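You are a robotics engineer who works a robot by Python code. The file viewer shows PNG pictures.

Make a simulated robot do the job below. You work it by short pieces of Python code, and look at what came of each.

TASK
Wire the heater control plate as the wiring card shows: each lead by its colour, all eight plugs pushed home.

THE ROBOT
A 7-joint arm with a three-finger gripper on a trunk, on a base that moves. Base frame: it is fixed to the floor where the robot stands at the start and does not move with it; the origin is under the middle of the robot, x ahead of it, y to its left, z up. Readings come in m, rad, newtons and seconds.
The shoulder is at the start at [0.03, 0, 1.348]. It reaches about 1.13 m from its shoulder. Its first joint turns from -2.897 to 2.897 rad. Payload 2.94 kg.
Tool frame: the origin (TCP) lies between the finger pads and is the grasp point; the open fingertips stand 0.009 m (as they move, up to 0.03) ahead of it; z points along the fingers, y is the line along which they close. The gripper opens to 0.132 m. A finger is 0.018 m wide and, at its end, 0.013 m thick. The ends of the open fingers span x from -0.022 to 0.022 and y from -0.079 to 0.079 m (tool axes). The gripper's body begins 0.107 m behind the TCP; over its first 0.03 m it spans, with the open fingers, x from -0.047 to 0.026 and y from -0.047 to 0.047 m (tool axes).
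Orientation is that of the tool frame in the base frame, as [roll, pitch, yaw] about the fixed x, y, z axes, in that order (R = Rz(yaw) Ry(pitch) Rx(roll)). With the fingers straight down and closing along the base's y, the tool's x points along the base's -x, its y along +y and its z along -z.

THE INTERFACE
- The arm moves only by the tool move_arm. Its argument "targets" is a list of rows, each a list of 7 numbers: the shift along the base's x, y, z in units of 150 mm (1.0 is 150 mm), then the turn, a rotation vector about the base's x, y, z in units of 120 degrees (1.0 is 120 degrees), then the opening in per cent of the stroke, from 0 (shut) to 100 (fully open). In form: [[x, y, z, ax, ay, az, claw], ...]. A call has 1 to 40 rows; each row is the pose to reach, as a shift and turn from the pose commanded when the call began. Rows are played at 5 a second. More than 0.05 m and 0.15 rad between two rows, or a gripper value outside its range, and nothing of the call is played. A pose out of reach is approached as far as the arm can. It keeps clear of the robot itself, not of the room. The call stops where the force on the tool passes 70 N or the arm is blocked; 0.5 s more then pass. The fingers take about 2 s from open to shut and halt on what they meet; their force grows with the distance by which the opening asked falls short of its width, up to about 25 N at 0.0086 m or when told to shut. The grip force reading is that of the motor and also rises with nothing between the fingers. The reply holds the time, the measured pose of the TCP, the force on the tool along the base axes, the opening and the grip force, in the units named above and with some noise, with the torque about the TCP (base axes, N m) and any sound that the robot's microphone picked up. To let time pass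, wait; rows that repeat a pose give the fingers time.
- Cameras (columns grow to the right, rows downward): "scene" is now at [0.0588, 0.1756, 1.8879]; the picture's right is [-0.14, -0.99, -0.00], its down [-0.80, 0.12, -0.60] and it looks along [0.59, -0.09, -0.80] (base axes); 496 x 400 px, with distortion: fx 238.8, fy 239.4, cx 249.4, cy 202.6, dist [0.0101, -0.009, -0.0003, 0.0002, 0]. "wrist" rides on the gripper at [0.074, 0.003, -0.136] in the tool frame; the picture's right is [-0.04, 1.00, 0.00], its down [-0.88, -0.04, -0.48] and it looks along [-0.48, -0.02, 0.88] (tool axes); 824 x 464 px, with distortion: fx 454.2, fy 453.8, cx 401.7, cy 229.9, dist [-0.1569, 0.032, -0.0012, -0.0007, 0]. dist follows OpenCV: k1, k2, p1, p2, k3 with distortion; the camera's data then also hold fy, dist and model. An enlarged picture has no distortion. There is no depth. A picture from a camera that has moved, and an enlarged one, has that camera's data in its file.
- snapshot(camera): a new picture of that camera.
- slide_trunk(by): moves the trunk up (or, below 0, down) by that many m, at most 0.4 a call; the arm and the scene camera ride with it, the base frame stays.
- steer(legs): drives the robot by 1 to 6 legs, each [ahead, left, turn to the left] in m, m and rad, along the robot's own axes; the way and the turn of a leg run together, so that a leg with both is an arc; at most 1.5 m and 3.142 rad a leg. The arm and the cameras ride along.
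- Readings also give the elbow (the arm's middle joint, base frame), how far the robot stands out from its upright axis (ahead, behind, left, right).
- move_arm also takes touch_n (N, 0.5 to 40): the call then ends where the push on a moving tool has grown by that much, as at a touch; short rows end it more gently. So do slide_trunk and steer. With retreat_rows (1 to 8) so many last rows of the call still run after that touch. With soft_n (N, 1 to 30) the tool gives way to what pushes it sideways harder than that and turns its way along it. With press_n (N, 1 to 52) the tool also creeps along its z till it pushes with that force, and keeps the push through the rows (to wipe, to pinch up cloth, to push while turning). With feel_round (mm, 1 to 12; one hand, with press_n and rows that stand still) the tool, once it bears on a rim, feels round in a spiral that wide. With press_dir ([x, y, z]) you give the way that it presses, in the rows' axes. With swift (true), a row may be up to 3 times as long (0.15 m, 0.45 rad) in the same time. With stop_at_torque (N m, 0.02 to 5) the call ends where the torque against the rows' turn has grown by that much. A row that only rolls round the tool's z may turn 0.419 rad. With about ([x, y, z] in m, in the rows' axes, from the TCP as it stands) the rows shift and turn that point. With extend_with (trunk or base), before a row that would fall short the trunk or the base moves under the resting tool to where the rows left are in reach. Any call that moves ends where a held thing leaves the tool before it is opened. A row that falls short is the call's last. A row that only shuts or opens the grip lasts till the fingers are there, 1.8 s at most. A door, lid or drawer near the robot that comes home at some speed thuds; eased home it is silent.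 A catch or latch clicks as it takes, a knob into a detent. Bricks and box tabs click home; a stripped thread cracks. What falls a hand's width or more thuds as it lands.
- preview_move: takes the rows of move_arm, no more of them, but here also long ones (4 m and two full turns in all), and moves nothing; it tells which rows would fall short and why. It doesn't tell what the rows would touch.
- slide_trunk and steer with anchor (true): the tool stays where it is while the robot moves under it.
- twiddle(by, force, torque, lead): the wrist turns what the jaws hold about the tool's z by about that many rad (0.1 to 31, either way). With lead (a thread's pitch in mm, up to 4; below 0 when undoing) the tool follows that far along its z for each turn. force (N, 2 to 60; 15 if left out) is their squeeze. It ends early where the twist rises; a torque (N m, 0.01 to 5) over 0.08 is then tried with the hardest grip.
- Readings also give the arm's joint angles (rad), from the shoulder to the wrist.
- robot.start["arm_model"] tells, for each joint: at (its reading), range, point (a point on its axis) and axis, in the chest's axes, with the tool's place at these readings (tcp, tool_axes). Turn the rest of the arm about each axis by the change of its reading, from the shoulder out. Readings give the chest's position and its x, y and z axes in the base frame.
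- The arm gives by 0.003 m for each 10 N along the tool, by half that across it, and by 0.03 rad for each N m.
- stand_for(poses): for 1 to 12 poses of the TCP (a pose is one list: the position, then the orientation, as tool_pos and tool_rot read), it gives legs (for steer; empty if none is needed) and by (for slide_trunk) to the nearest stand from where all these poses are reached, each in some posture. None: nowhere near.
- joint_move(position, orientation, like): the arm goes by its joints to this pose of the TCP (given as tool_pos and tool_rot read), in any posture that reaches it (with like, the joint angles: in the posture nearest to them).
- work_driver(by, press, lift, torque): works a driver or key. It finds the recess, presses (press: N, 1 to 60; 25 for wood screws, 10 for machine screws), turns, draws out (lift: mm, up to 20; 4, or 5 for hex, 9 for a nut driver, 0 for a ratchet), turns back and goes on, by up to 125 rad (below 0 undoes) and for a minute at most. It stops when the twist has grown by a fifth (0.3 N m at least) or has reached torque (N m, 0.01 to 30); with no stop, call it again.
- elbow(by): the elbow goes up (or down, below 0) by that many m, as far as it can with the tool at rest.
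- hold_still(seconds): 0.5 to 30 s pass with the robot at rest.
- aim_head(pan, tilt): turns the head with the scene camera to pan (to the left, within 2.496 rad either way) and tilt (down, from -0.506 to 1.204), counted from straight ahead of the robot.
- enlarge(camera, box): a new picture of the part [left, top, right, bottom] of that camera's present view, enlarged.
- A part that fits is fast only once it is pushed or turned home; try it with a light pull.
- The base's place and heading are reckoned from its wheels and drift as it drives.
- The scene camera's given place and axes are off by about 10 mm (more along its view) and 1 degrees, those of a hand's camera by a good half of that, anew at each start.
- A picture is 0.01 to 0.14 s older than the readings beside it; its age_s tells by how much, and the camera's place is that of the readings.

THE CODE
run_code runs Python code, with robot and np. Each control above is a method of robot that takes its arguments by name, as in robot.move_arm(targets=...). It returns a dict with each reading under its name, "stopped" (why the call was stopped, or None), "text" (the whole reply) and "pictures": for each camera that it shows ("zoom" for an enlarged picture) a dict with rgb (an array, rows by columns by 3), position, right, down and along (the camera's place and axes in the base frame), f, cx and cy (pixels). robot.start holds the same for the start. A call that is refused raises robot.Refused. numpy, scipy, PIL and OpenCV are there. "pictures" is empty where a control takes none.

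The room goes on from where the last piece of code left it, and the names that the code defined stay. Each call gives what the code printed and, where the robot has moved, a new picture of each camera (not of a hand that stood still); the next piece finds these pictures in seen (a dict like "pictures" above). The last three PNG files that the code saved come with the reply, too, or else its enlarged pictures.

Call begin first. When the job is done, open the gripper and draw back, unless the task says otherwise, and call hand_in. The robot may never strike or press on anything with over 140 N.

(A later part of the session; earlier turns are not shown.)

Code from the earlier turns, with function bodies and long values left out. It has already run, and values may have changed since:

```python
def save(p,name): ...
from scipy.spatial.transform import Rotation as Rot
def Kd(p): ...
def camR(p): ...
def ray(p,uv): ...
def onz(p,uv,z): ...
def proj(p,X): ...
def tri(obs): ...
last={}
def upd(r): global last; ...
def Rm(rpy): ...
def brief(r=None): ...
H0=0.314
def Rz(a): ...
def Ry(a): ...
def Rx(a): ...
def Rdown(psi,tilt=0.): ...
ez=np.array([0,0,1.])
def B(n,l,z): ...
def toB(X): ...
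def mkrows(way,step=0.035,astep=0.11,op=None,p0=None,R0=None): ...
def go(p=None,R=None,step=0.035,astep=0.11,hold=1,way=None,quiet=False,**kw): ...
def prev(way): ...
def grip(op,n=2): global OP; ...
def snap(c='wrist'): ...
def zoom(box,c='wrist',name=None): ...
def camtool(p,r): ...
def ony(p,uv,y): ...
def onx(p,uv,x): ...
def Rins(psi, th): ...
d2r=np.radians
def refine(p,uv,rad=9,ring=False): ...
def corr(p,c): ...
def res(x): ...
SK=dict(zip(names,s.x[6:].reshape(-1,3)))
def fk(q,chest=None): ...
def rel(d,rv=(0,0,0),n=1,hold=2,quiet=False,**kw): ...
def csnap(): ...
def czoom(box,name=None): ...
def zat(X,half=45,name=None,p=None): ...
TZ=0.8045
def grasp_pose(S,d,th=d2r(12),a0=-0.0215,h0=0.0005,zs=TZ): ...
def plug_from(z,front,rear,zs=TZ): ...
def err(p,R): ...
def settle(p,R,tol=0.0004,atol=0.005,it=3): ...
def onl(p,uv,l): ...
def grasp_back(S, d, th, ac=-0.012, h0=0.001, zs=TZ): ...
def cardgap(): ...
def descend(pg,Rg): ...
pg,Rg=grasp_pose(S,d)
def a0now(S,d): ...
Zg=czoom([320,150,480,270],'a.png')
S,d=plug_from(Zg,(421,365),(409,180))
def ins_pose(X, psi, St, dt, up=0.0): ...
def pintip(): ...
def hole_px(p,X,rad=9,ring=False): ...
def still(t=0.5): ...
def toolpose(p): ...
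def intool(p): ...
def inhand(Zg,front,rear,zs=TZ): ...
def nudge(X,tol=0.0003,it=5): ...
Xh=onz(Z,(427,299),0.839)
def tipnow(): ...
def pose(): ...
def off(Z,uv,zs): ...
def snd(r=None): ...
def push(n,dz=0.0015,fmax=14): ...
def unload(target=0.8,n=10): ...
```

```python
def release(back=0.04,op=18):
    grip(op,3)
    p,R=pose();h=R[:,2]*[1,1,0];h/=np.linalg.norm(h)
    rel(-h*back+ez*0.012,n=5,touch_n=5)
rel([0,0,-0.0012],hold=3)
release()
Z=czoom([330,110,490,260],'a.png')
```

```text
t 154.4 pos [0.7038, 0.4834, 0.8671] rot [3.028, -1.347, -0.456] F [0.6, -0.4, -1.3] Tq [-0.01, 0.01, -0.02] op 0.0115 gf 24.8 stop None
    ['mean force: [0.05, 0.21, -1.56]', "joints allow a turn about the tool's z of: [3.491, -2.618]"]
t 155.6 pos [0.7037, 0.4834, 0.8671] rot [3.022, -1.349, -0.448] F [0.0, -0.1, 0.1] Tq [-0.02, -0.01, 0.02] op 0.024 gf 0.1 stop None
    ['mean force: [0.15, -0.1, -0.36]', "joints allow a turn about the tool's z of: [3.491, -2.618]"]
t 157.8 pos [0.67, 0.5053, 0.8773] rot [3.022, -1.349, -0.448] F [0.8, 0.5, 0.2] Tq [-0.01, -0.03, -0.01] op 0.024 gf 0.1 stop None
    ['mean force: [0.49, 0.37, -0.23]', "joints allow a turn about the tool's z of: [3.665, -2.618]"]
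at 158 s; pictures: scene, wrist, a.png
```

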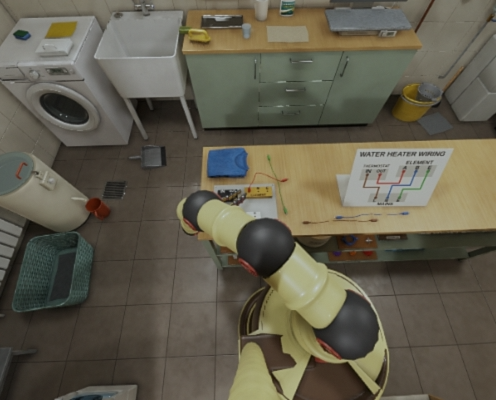

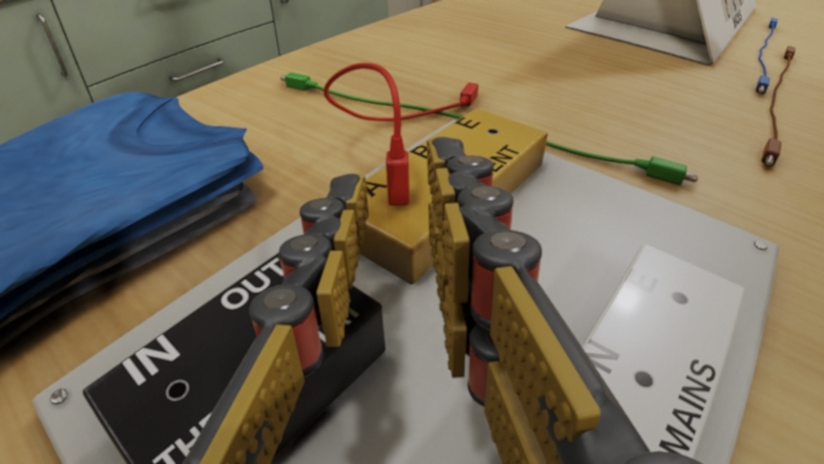

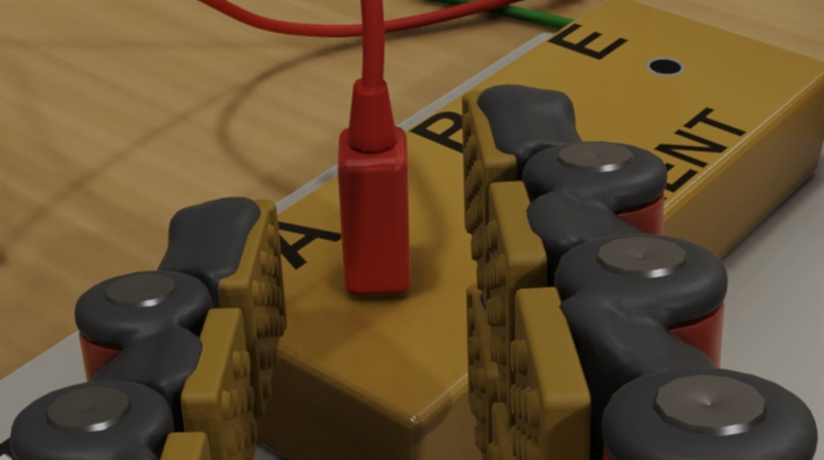

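```python
def RB(hd,th): return Rins(H0+d2r(hd),d2r(th))
p,R=pose()
go(way=[(p+[0,0,0.10],R),(B(0.80,0.2,1.02),RB(-80,85))],astep=0.1,quiet=True)
go(way=[(B(0.80,0.1,1.02),RB(-170,90)),(B(0.87,0.02,0.96),RB(100,90))],astep=0.12,hold=3);print(last['joint angles'])
P=csnap()
```

```text
t 168.1 pos [0.8214, 0.2871, 0.9623] rot [-3.139, 0.001, 2.061] F [-0.4, -0.5, -0.4] Tq [0.03, 0.02, -0.02] op 0.024 gf 0.0 stop None
    ['mean force: [0.25, -0.24, -0.41]', "joints allow a turn about the tool's z of: [1.571, -4.363]"]
[0.056, 0.688, 0.546, 1.323, -0.002, 0.583, 1.342]
at 168 s; pictures: scene, wrist
```

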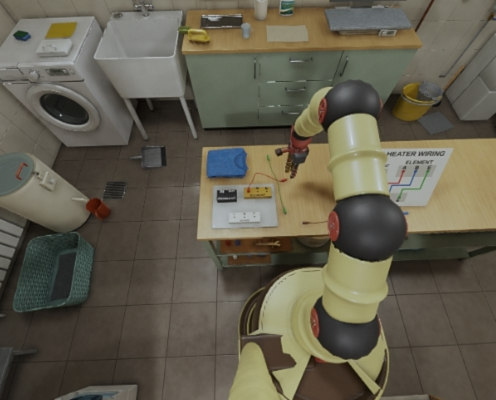

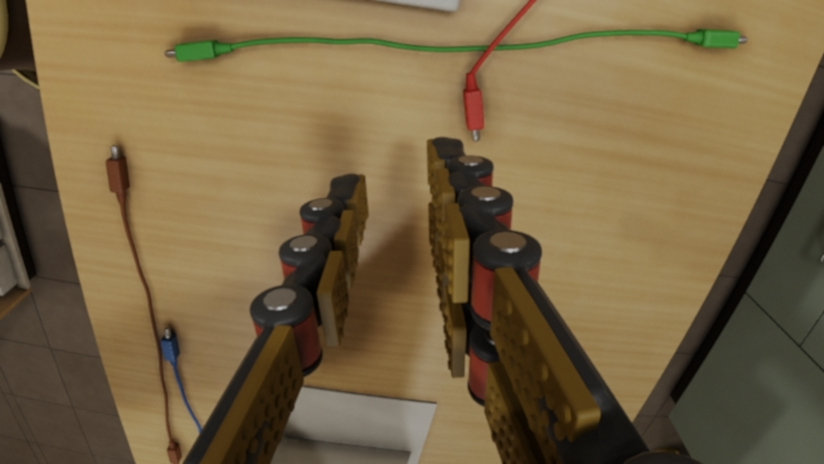

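```python
def hover(P,front,rear,zs=TZ,up=0.03,**kw):
    global S,d,pg,Rg,Z
    S,d=plug_from(P,front,rear,zs)
    pg,Rg=grasp_pose(S,d,zs=zs,**kw)
    go(pg+[0,0,up],Rg,step=0.02,astep=0.08,hold=3,quiet=True);print(last['joint angles'],last['stopped'])
    Z=zat(S-d*0.012,half=50,name='a.png');print('pred',proj(Z,S),proj(Z,S-d*0.024))
grip(22)
hover(P,(475.5,129),(473,93))
```

```text
t 169.1 pos [0.8219, 0.2868, 0.9622] rot [-3.137, 0.001, 2.061] F [0.9, 0.0, 1.2] Tq [-0.01, 0.02, 0.05] op 0.0289 gf 0.0 stop None
    ['mean force: [0.12, -0.33, 0.05]', "joints allow a turn about the tool's z of: [1.571, -4.363]"]
len 0.0232 S [0.9185 0.0186 0.8155] dir deg -75.2922547580419
[-0.066, 0.918, 0.565, 1.114, -0.415, 0.529, 1.742] None
pred [417.4593 331.9224] [404.1072 124.7473]
at 171 s; pictures: scene, wrist, a.png
```

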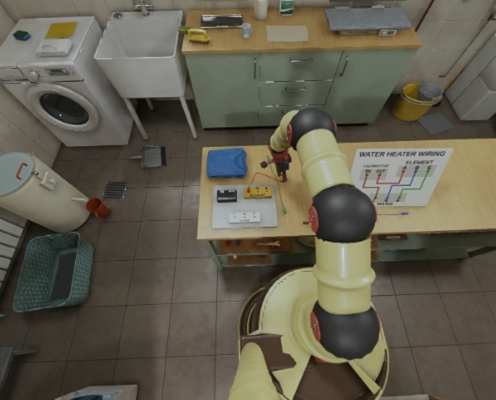

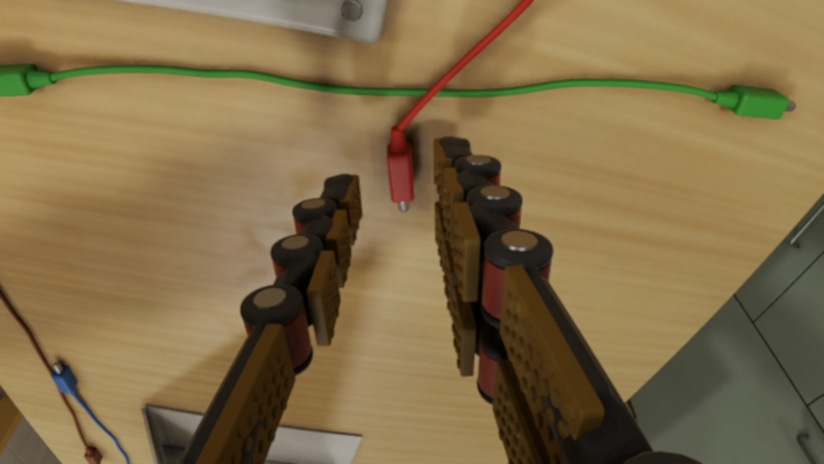

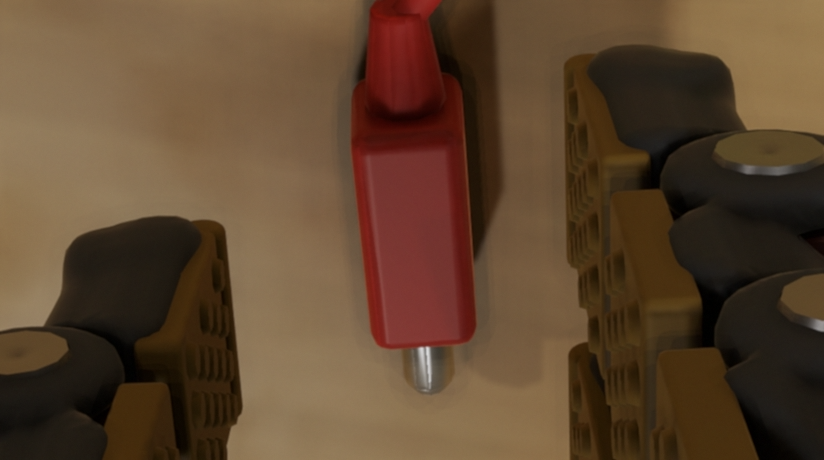

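```python
def descend(pg,Rg):
    go(pg+[0,0,0.008],Rg,step=0.006,hold=3,quiet=True);settle(pg+[0,0,0.008],Rg,tol=0.0008,atol=0.012,it=1)
    rel([0,0,-0.015],n=15,hold=0,touch_n=2.5,quiet=True);st=last['stopped']
    p,R=pose();print('touch',st is not None,'d',(p-pg)*1000)
S,d=plug_from(Z,(424,345),(409,141))
pg,Rg=grasp_pose(S,d)
descend(pg,Rg)
Z=czoom([320,150,480,270],'a.png')
```

```text
len 0.0239 S [0.9195 0.0171 0.8155] dir deg -74.77172551674394
settled [-1.5619 -0.3262  0.6768] [ 0.1372 -0.251  -0.1663]
touch True d [ 1.0294 -0.8046  0.4472]
at 176 s; pictures: scene, wrist, a.png
```

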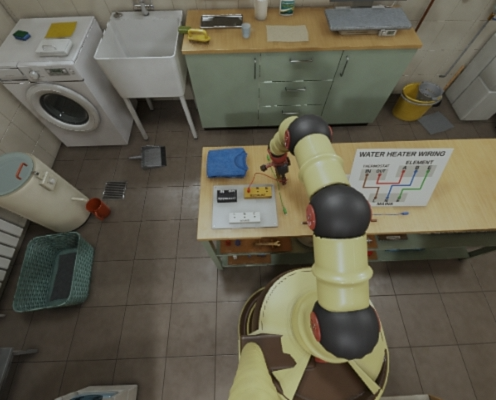

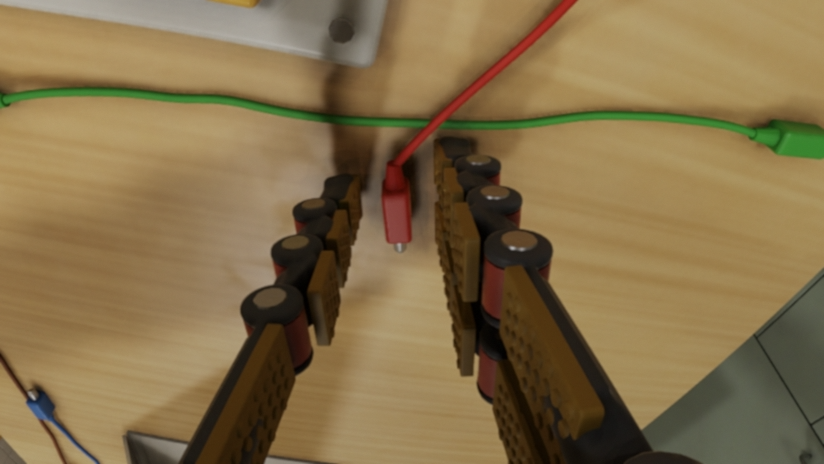

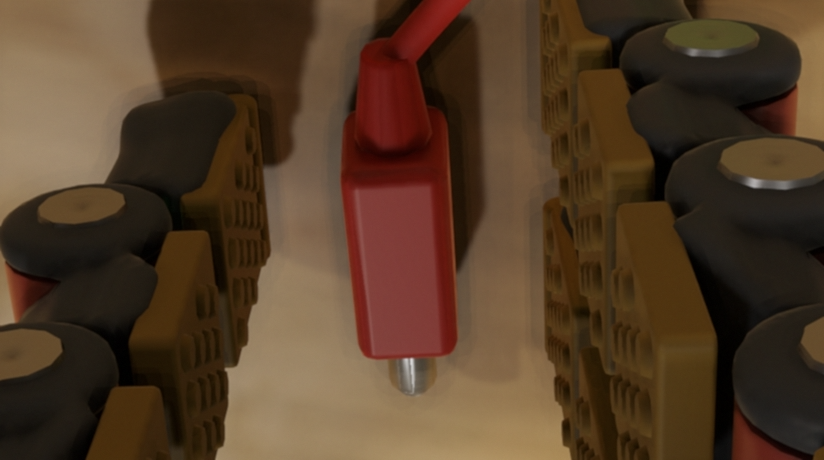

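```python
def take():
    global Zg,Z
    rel([0,0,0.0008],quiet=True)
    grip(0,4)
    Zg=czoom([320,150,480,270],'a.png')
    rel(0.03*ez-0.005*d,n=3)
    Z=czoom([320,150,480,270],'b.png')
take()
```

```text
t 178.3 pos [0.8539, 0.323, 0.835] rot [-3.136, 0.211, 2.156] F [-0.6, -0.3, -0.3] Tq [0.04, -0.03, 0.0] op 0.0108 gf 25.1 stop None
    ['mean force: [0.04, -0.05, 0.05]', "joints allow a turn about the tool's z of: [1.222, -4.712]"]
t 179.5 pos [0.852, 0.3256, 0.8648] rot [-3.136, 0.211, 2.156] F [0.3, 0.1, -1.3] Tq [0.01, 0.02, 0.0] op 0.0108 gf 25.3 stop None
    ['mean force: [-0.09, -0.11, 0.24]', "joints allow a turn about the tool's z of: [1.222, -4.712]"]
at 180 s; pictures: scene, wrist, a.png, b.png
```

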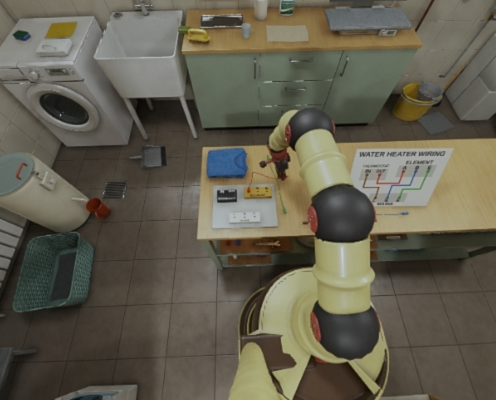

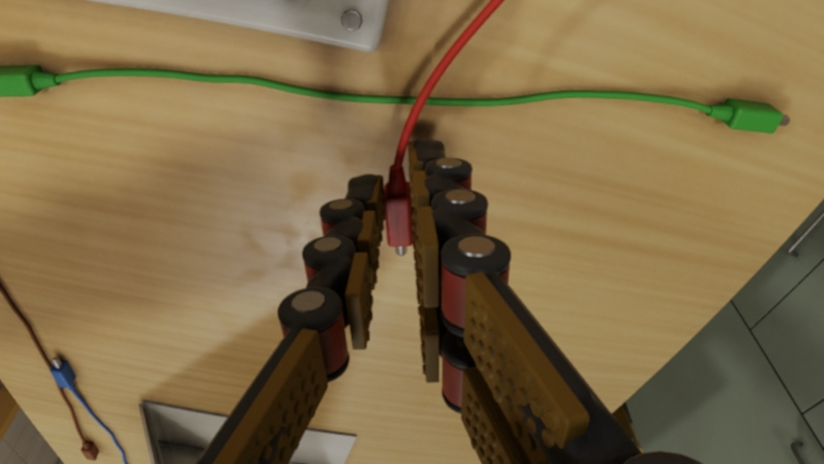

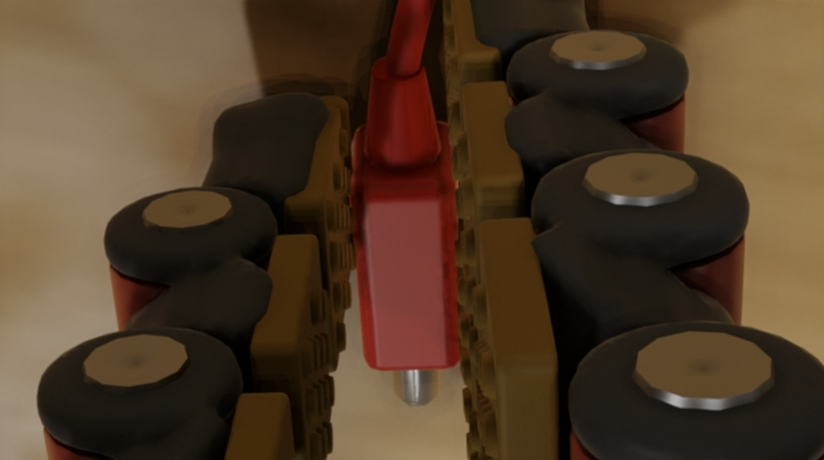

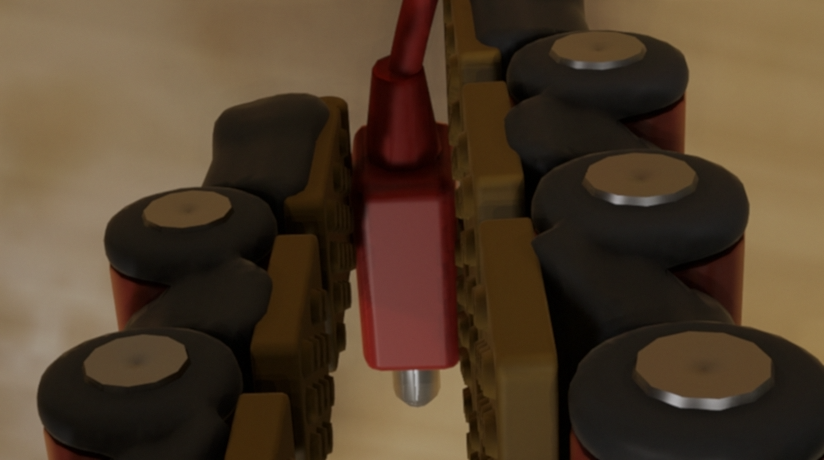

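```python
St,dt=inhand(Zg,(412,369),(404,191))
CP=np.array([B(0.75+0.145*s,l,TZ+0.262*s) for s in np.linspace(0,1,15) for l in np.linspace(-0.66,-0.245,22)])
def check(way,anchor=None):
    p0,R0=pose();rows=mkrows(way,0.02,0.06,p0=p0,R0=R0);m=9;far=0
    for r_ in rows:
        p=p0+np.array(r_[:3])*0.15;R=Rot.from_rotvec(np.array(r_[3:6])*d2r(120)).as_matrix()@R0
        for s in (0.1,0.15,0.2,0.268): m=min(m,np.linalg.norm(CP-(p-s*R[:,2]),axis=1).min())
        m=min(m,np.linalg.norm(CP-(p+R@[0.074,0,-0.136]),axis=1).min())
        if anchor is not None: far=max(far,np.linalg.norm(p+R@(St-0.033*dt)-(anchor+0.033*ez)))
    print('card gap %.3f, lead span %.3f'%(m,far));prev(way)
HD=H0+d2r(45)
pi_,Ri=ins_pose(SK['OUT'],HD,St,dt,0.03)
way=[(B(0.86,0.06,0.95),RB(90,85)),(B(0.78,0.16,0.98),RB(65,40)),(pi_+[0,0,0.05],Ri),(pi_,Ri)]
check(way+[(pi_-[0,0,0.04],Ri)],SK['A'])
```

```text
len 0.0241 S [0.9204 0.0162 0.8155] dir deg -75.67334396200097
a0 -22.696066511984668
shoulder in tool [-0.0217  0.0021  0.0302] axis [-0.9776 -0.0199  0.2096] angle 12.100393242531254
card gap 0.294, lead span 0.180
every row is in reach
at 180 s; pictures: scene, wrist
```

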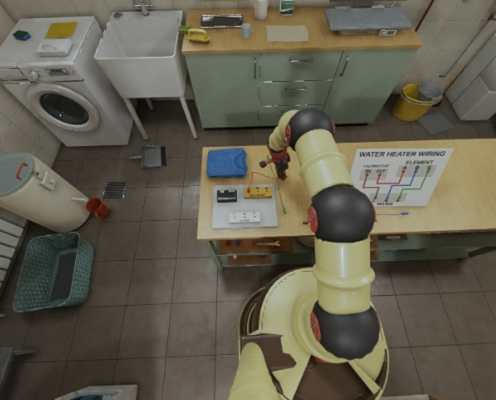

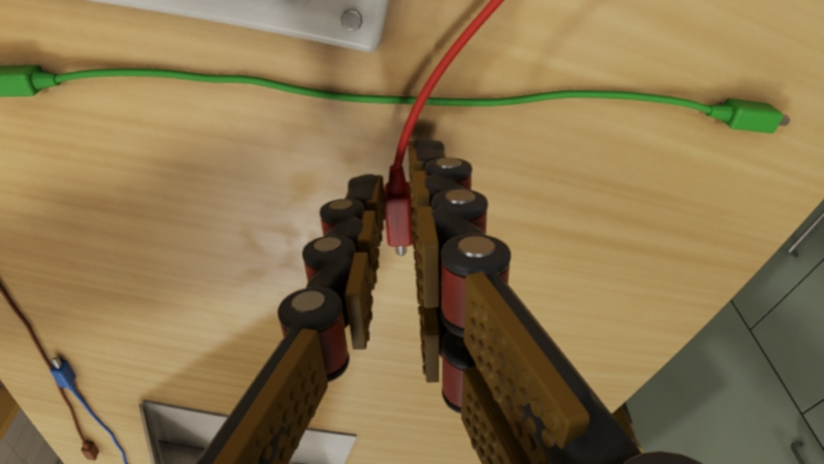

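```python
go(way=way[:2],step=0.02,astep=0.07,hold=0,quiet=True);save(snap(),'b.png')
go(way=way[2:],step=0.02,astep=0.06,hold=3);print(last['joint angles'])
Z=czoom([330,190,470,330],'a.png');print('pin',proj(Z,pintip()),'hole',proj(Z,SK['OUT']))
```

```text
t 187.2 pos [0.675, 0.5243, 0.9115] rot [3.029, -1.352, 1.206] F [0.0, -0.2, 0.1] Tq [0.01, 0.02, -0.01] op 0.0111 gf 24.6 stop None
    ['mean force: [0.19, -0.06, -0.51]', "joints allow a turn about the tool's z of: [2.967, -2.967]"]
[-0.141, 0.663, 1.398, 1.021, 2.499, 1.312, 0.009]
pin [414.7365 211.3539] hole [422.2393 352.4838]
at 187 s; pictures: scene, wrist, b.png, a.png
```

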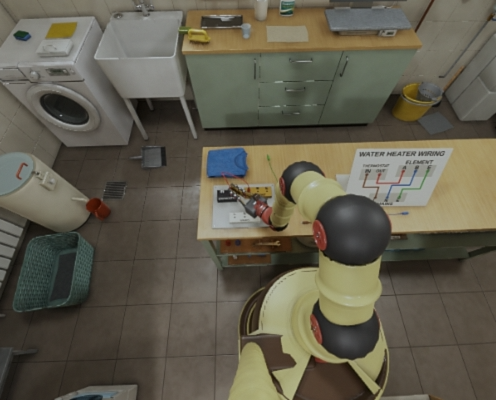

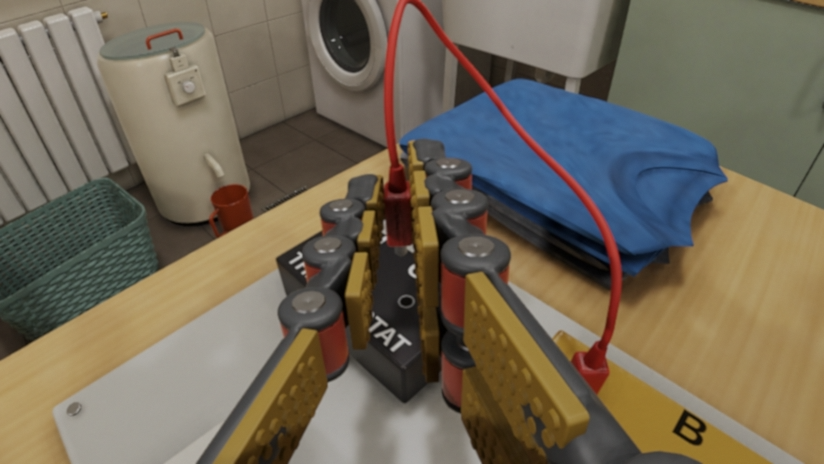

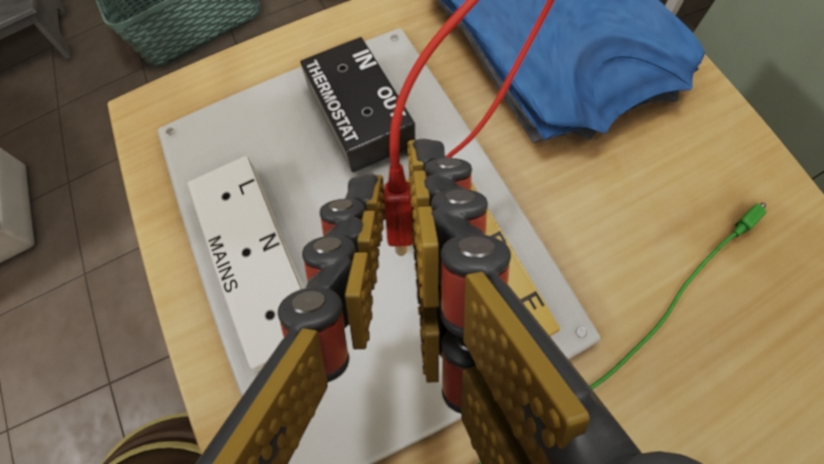

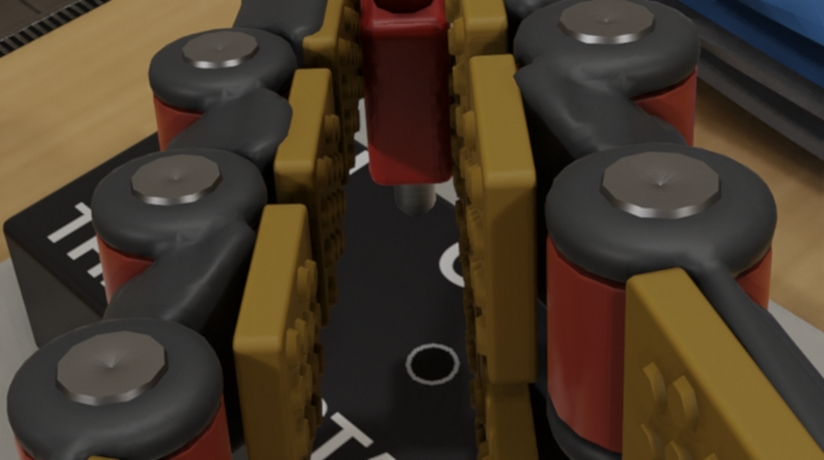

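```python
def approach(Z,uv,zs,up=0.004):
    global Xh
    Xh=onz(Z,uv,zs);e=off(Z,uv,zs)+[0,0,up]
    rel(e,n=max(1,int(np.linalg.norm(e)/0.004)),hold=4,quiet=True,touch_n=4)
    if last['stopped']: print(last['stopped'])
    z=czoom([350,215,450,295],'a.png');print('pin',proj(z,pintip()),'hole',proj(z,Xh),'F',last.get('mean force'));return z
Z=approach(Z,(432,364),0.8456)
```

```text
hole-pin: ahead -1.95 left -1.67 down 28.98
pin [416.6678 227.9494] hole [429.2253 278.0145] F [-0.16, 0.09, -0.05]
at 189 s; pictures: scene, wrist, a.png
```

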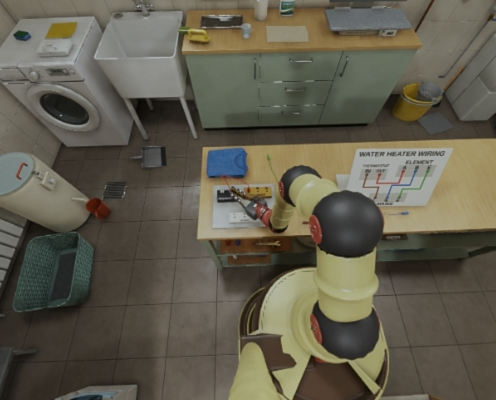

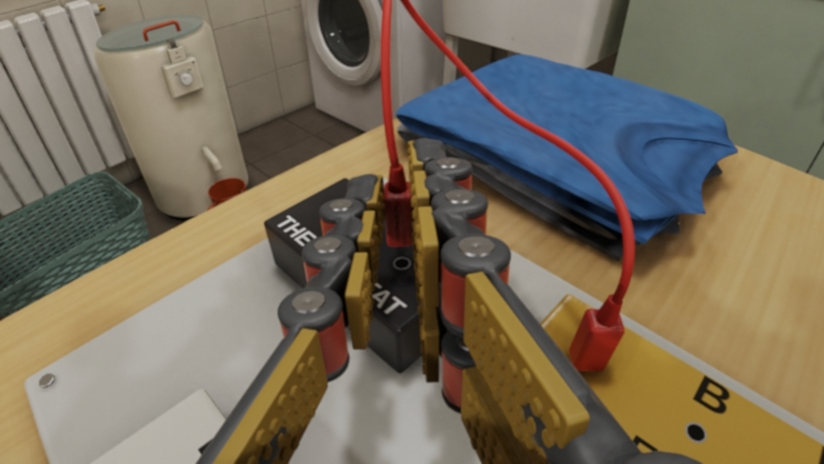

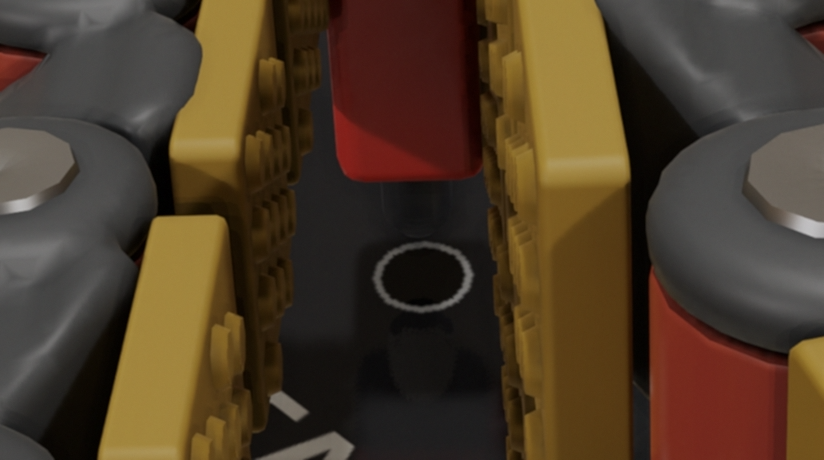

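```python
def enter(Z,uv,zs):
    global Xh
    Xh=onz(Z,uv,zs);e=off(Z,uv,zs)
    rel([e[0],e[1],0],hold=2,quiet=True)
    rel([0,0,e[2]-0.004],n=10,hold=0,touch_n=2.5,quiet=True);st=last['stopped'];still()
    print('touch',st is not None,'depth %.2f'%((zs-pintip()[2])*1000),last['mean force'])
    z=czoom([350,215,450,295],'a.png');print('pin',proj(z,pintip()),'hole',proj(z,Xh));return z
Z=enter(Z,(423,276),0.8456)
```

```text
hole-pin: ahead -0.69 left -0.35 down 4.49
touch True depth 2.51 [0.28, 0.32, -0.27]
pin [416.7168 227.6793] hole [402.291  207.9857]
at 193 s; pictures: scene, wrist, a.png
```

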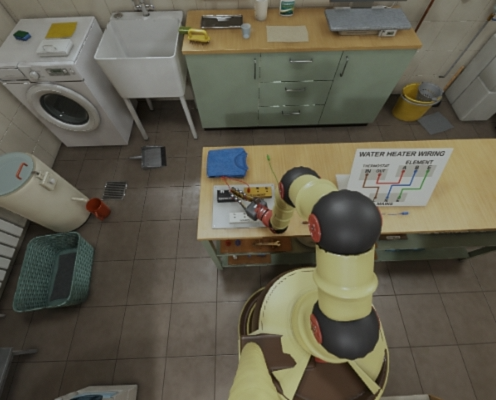

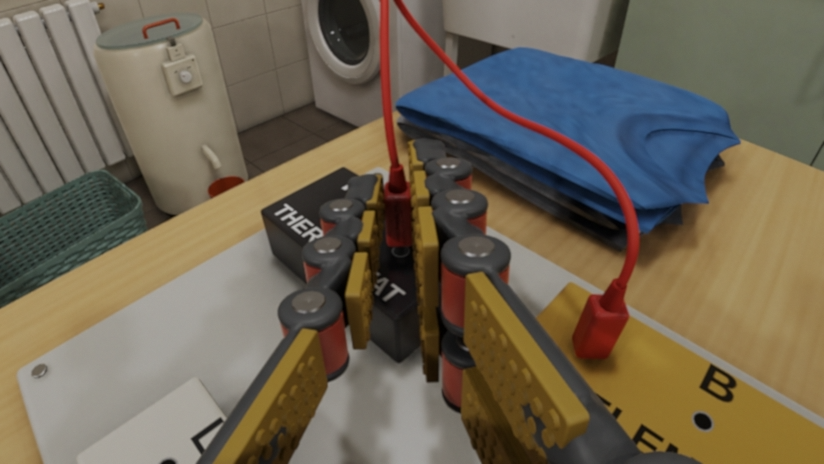

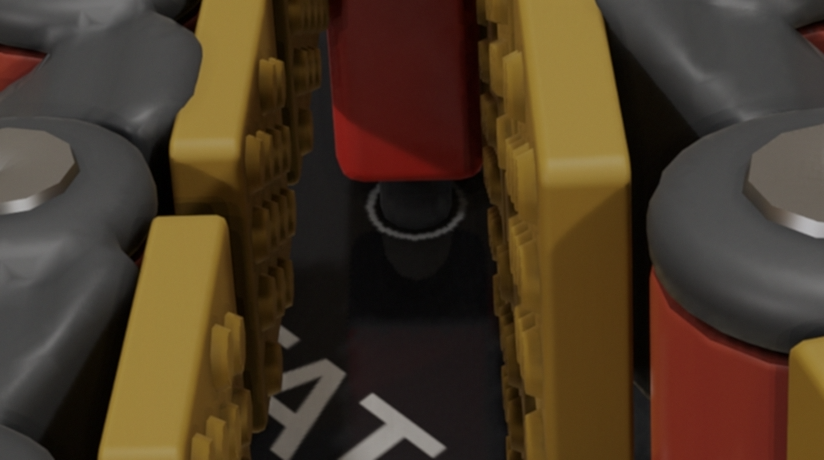

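```python
def home(zs,nmax=12,fmax=17):
    snapd=False;f=np.zeros(3)
    for i in range(nmax):
        lat=np.clip(f[:2]/9000,-0.0005,0.0005)
        rel([lat[0],lat[1],-0.0015],n=2,hold=3,quiet=True,touch_n=15)
        f=np.array(last.get('mean force',last['ft_force']));s=snd()
        print('depth %.1f'%((zs-pintip()[2])*1000),'F',f,'Tq',last['wrist_torque'],last['stopped'],s)
        snapd|=any('snap' in x for x in s)
        if f[2]>fmax or last['stopped'] or (snapd and f[2]>11): break
    czoom([340,170,460,280],'a.png');return snapd
print(home(0.8456))
```

```text
depth 2.5 F [-0.08 -1.94  2.69] Tq [-0.03, -0.05, -0.02] None []
depth 2.4 F [-0.44 -1.13  4.1 ] Tq [0.05, -0.06, 0.01] None []
depth 4.5 F [-0.41 -2.34  5.86] Tq [0.07, -0.08, -0.03] None []
depth 4.3 F [-0.75 -2.96  7.21] Tq [0.07, -0.07, -0.05] None []
depth 6.4 F [-1.54 -1.81  9.71] Tq [0.18, -0.08, 0.03] None []
depth 7.8 F [-0.84 -0.34  7.89] Tq [0.17, -0.07, 0.0] None []
depth 7.8 F [-0.58  1.57  8.08] Tq [0.24, -0.09, 0.02] None ['heard: snap']
depth 9.8 F [-0.79 -0.25  9.6 ] Tq [0.19, -0.04, 0.0] None []
depth 10.2 F [-1.38 -1.43 13.06] Tq [0.25, -0.09, 0.01] None []
True
at 204 s; pictures: scene, wrist, a.png
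```

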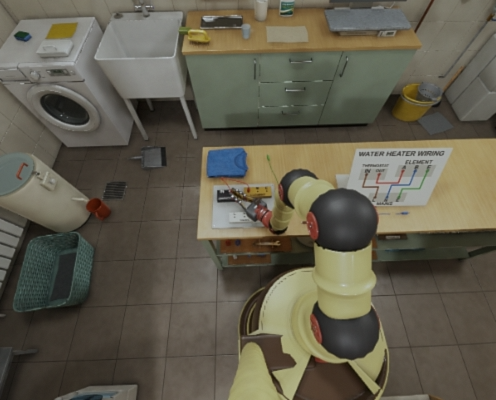

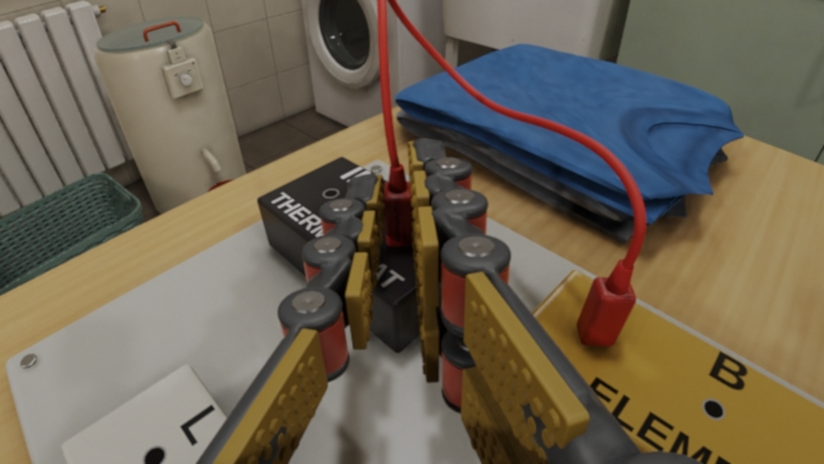

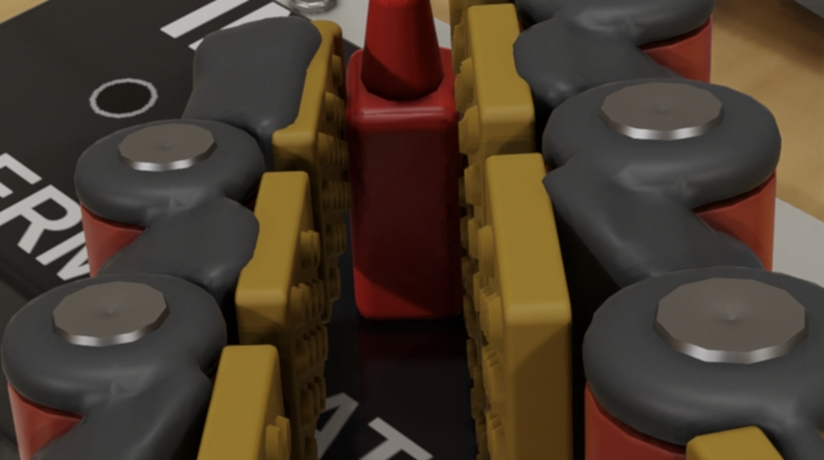

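```python
def finish():
    push(1,dz=0.001,fmax=18)
    unload(-1.0)
    release()
    czoom([330,110,490,260],'a.png')
finish()
```

```text
tip z 0.8362 F [-3.08, -1.48, 18.4] Tq [0.35, -0.08, 0.06] None []
tip z 0.8361 F [1.16, -0.04, 5.27] []
tip z 0.8360 F [2.82, 1.14, -0.84] []
t 208.4 pos [0.6743, 0.5213, 0.8745] rot [3.018, -1.355, 1.217] F [1.1, -1.0, 0.0] Tq [0.0, 0.0, -0.01] op 0.0239 gf 0.1 stop None
    ['mean force: [0.94, 0.33, -0.64]', "joints allow a turn about the tool's z of: [2.967, -2.967]"]
t 210.6 pos [0.6547, 0.4853, 0.8853] rot [3.017, -1.353, 1.218] F [-0.3, 0.1, -0.4] Tq [0.03, -0.02, 0.0] op 0.0239 gf 0.1 stop None
    ['mean force: [-0.02, -0.02, -0.54]', "joints allow a turn about the tool's z of: [3.142, -2.967]"]
at 211 s; pictures: scene, wrist, a.png
```

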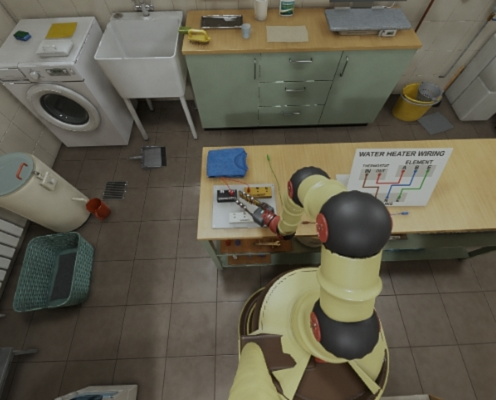

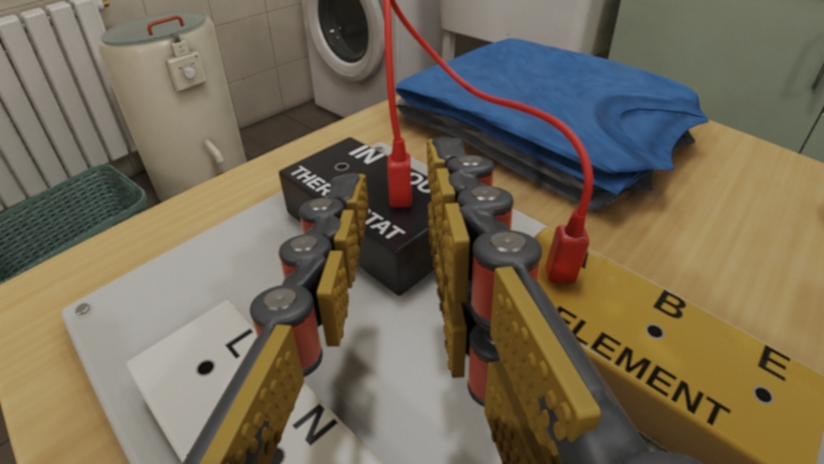

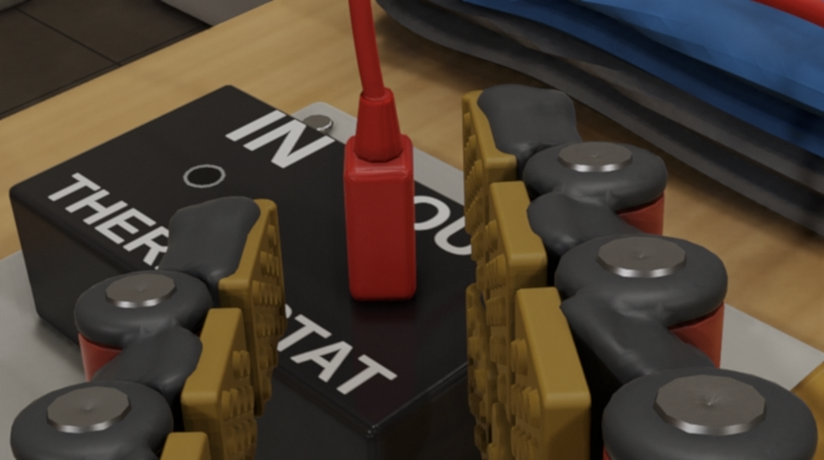

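```python
p,R=pose()
go(way=[(B(0.73,0.21,0.98),R),(B(0.70,0.10,1.0),RB(90,85))],astep=0.1,quiet=True)
grip(22)
go(way=[(B(0.68,0.03,0.99),RB(180,90)),(B(0.67,-0.04,0.92),RB(268,95))],astep=0.12,hold=3);print(last['joint angles'])
P=csnap();print(proj(P,B(0.6705,-0.0349,0.8155)),proj(P,B(0.67,-0.059,0.8155)))
hover(P,proj(P,B(0.6705,-0.0349,0.8155)),proj(P,B(0.67,-0.059,0.8155)))
```

```text
t 216.1 pos [0.6347, 0.3098, 1.0019] rot [3.141, -0.091, 1.887] F [0.8, -0.2, -0.3] Tq [0.01, -0.01, 0.0] op 0.0287 gf 0.1 stop None
    ['mean force: [0.16, -0.15, -0.05]', "joints allow a turn about the tool's z of: [1.745, -4.363]"]
t 223.0 pos [0.6524, 0.1707, 0.9201] rot [3.136, 0.089, -1.294] F [-1.1, 0.4, -0.3] Tq [-0.02, 0.0, 0.01] op 0.0287 gf 0.0 stop None
    ['mean force: [0.06, 0.19, -0.16]', "joints allow a turn about the tool's z of: [5.411, -0.873]"]
[0.258, 0.473, 0.782, 1.693, 0.389, 0.23, -2.171]
[400.9269 128.9809] [397.8506  85.5867]
len 0.0241 S [ 0.6705 -0.035   0.8155] dir deg 88.80869030351481
[0.375, 0.532, 0.965, 1.445, 0.663, 0.333, -2.562] None
pred [418.959  332.2816] [405.9567 127.5505]
at 225 s; pictures: scene, wrist, a.png
```

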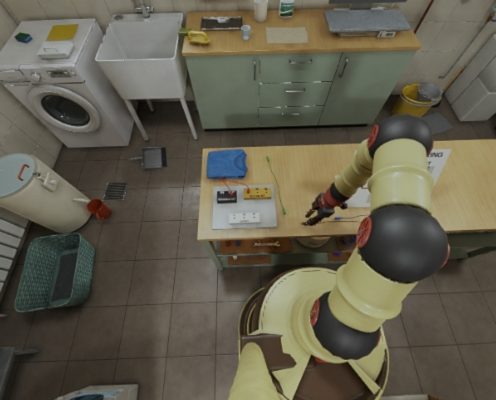

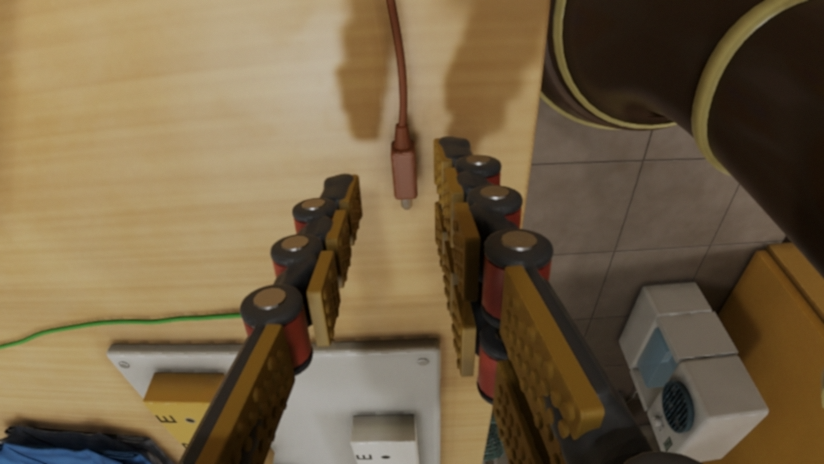

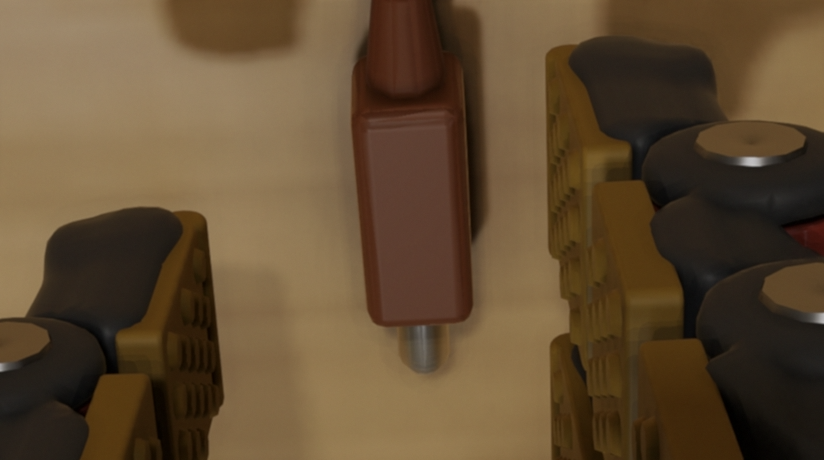

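```python
def down(front,rear,zs=TZ,**kw):
    global S,d,pg,Rg,Z
    S,d=plug_from(Z,front,rear,zs)
    pg,Rg=grasp_pose(S,d,zs=zs,**kw)
    descend(pg,Rg)
    Z=czoom([320,150,480,270],'a.png')
down((421,323),(408,116))
```

```text
len 0.0241 S [ 0.6702 -0.0361  0.8155] dir deg 88.82234559321424
settled [-0.6767  0.5569  0.5145] [ 0.3827 -0.43   -0.3171]
touch True d [ 2.1126 -0.7146 -0.4467]
at 229 s; pictures: scene, wrist, a.png
```

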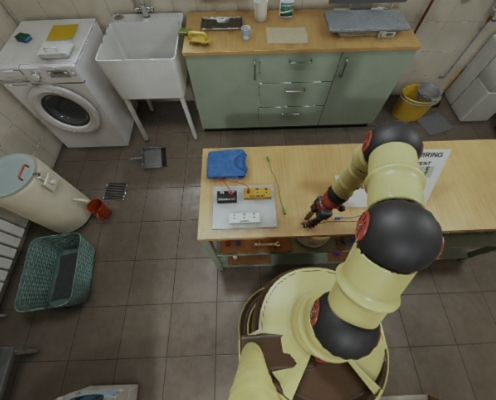

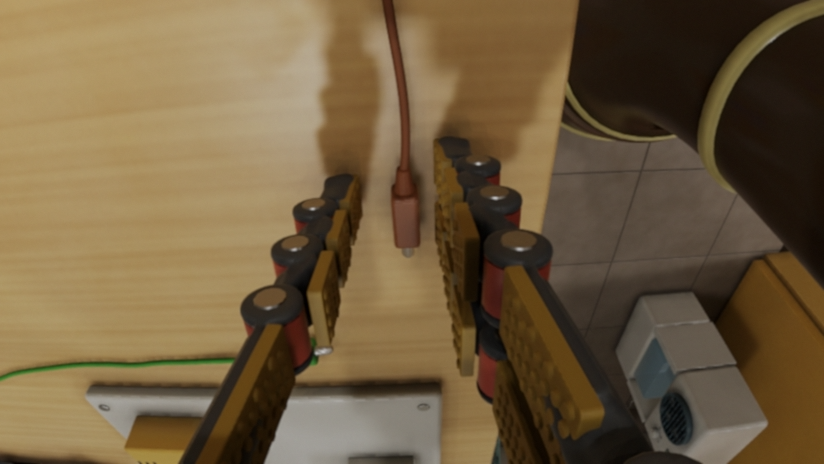

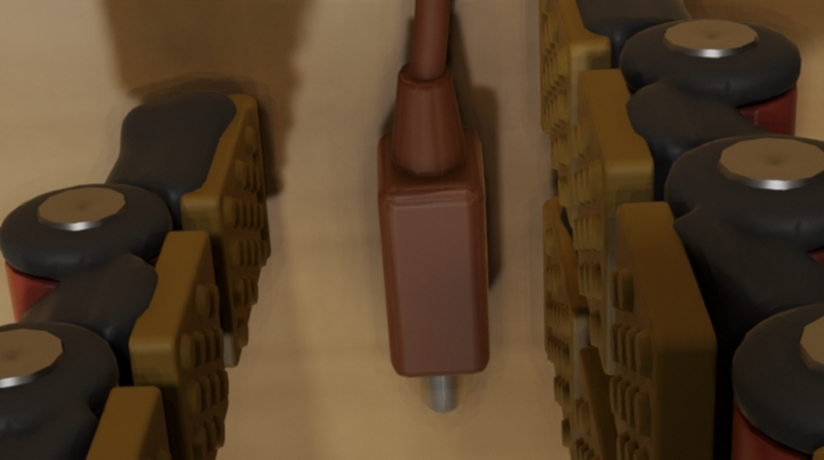

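```python
def fix(front,zs=TZ):
    e=onz(Z,front,zs+0.011)-onz(Z,(410,361),zs+0.011);print('fix',e*1000)
    rel(e+[0,0,0.0003],hold=3,quiet=True)
fix((442,375))
take()
```

```text
fix [-3.8611  1.1464  0.    ]
t 232.8 pos [0.6548, 0.148, 0.834] rot [3.141, 0.206, -1.275] F [-0.7, 0.0, 0.8] Tq [-0.04, 0.05, 0.02] op 0.0112 gf 25.0 stop None
    ['mean force: [0.03, 0.09, 0.01]', "joints allow a turn about the tool's z of: [6.109, -0.698]"]
t 233.9 pos [0.6558, 0.1429, 0.8633] rot [3.139, 0.206, -1.273] F [0.7, 0.1, 0.1] Tq [0.03, -0.01, -0.02] op 0.0112 gf 24.3 stop None
    ['mean force: [0.22, 0.13, -0.13]', "joints allow a turn about the tool's z of: [5.934, -0.698]"]
at 234 s; pictures: scene, wrist, a.png, b.png
```

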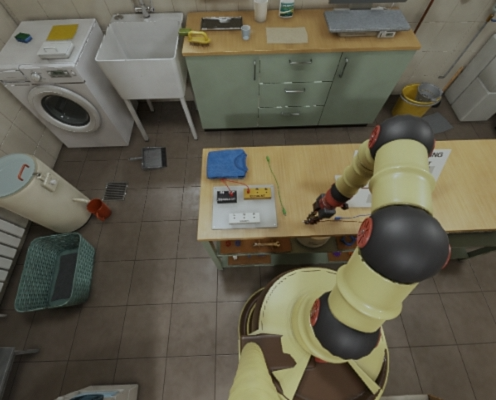

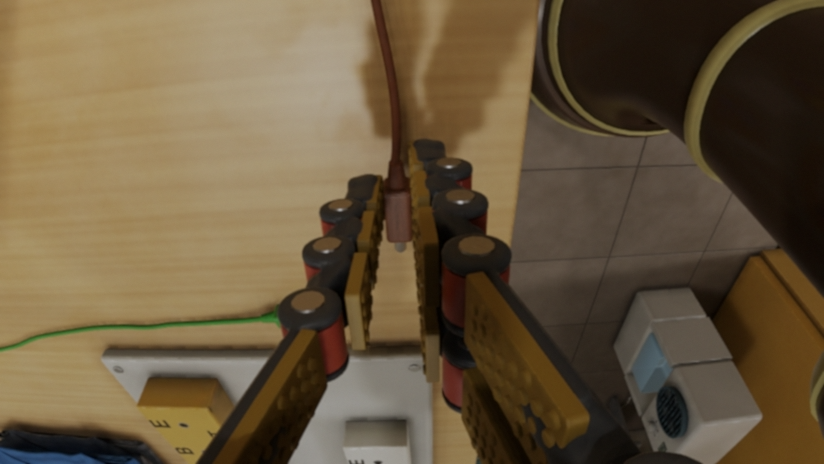

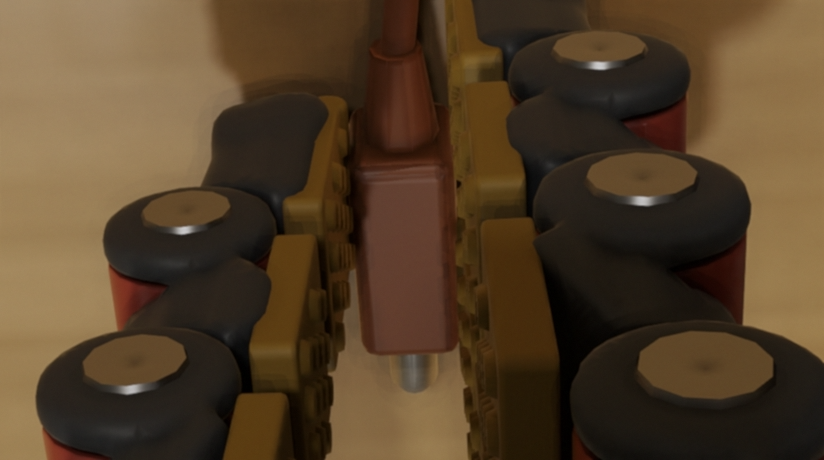

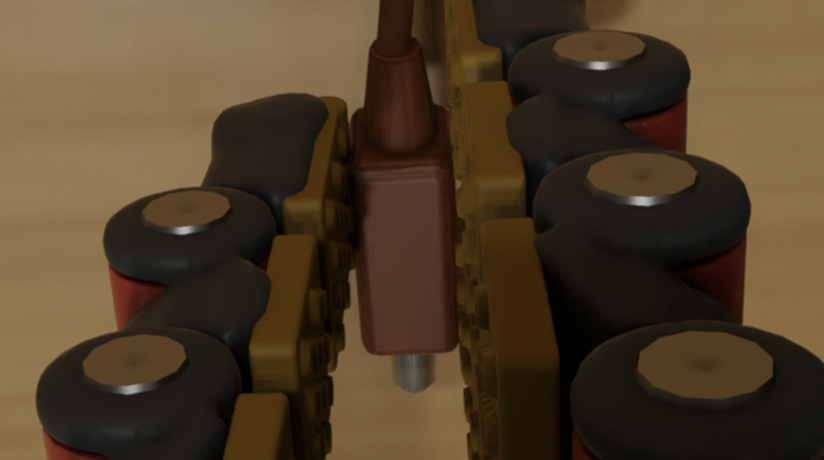

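```python
St,dt=inhand(Zg,(411,352),(402,171))
p,R=pose()
HD=H0+d2r(-75)
pi_,Ri=ins_pose(SK['IN'],HD,St,dt,0.03)
way=[(B(0.69,-0.04,1.0),RB(270,85)),(B(0.71,-0.02,1.14),RB(275,55)),(B(0.74,0.10,1.15),Ri)]
check(way+[(B(0.76,0.25,0.98),Ri),(pi_,Ri),(pi_-[0,0,0.04],Ri)])
go(way=way,step=0.02,astep=0.07,hold=2);still(2)
zoom([200,130,340,240],c='scene',name='a.png');
```

```text
len 0.024 S [ 0.6676 -0.0359  0.8155] dir deg 88.06257842872833
a0 -20.236099439455383
shoulder in tool [-0.0193  0.0021  0.0297] axis [-0.9788 -0.0163  0.2044] angle 11.793092201945488
card gap 0.186, lead span 0.000
would fall short: row 17, 18 (row 17: joint 2 at its end (1 is at the shoulder); short by 0.003 m and 0.0 rad; the last pose is in reach with the trunk moved by -0.05 m; with extend_with the robot looks for a place from which the rows are in reach)
t 240.9 pos [0.6699, 0.3242, 1.1504] rot [3.061, -1.362, -0.922] F [0.1, 0.2, -0.7] Tq [-0.03, 0.01, 0.02] op 0.0112 gf 24.6 stop None
    ['mean force: [-0.01, -0.03, -0.29]', "joints allow a turn about the tool's z of: [3.665, -2.618]"]
at 243 s; pictures: scene, wrist, a.png
```

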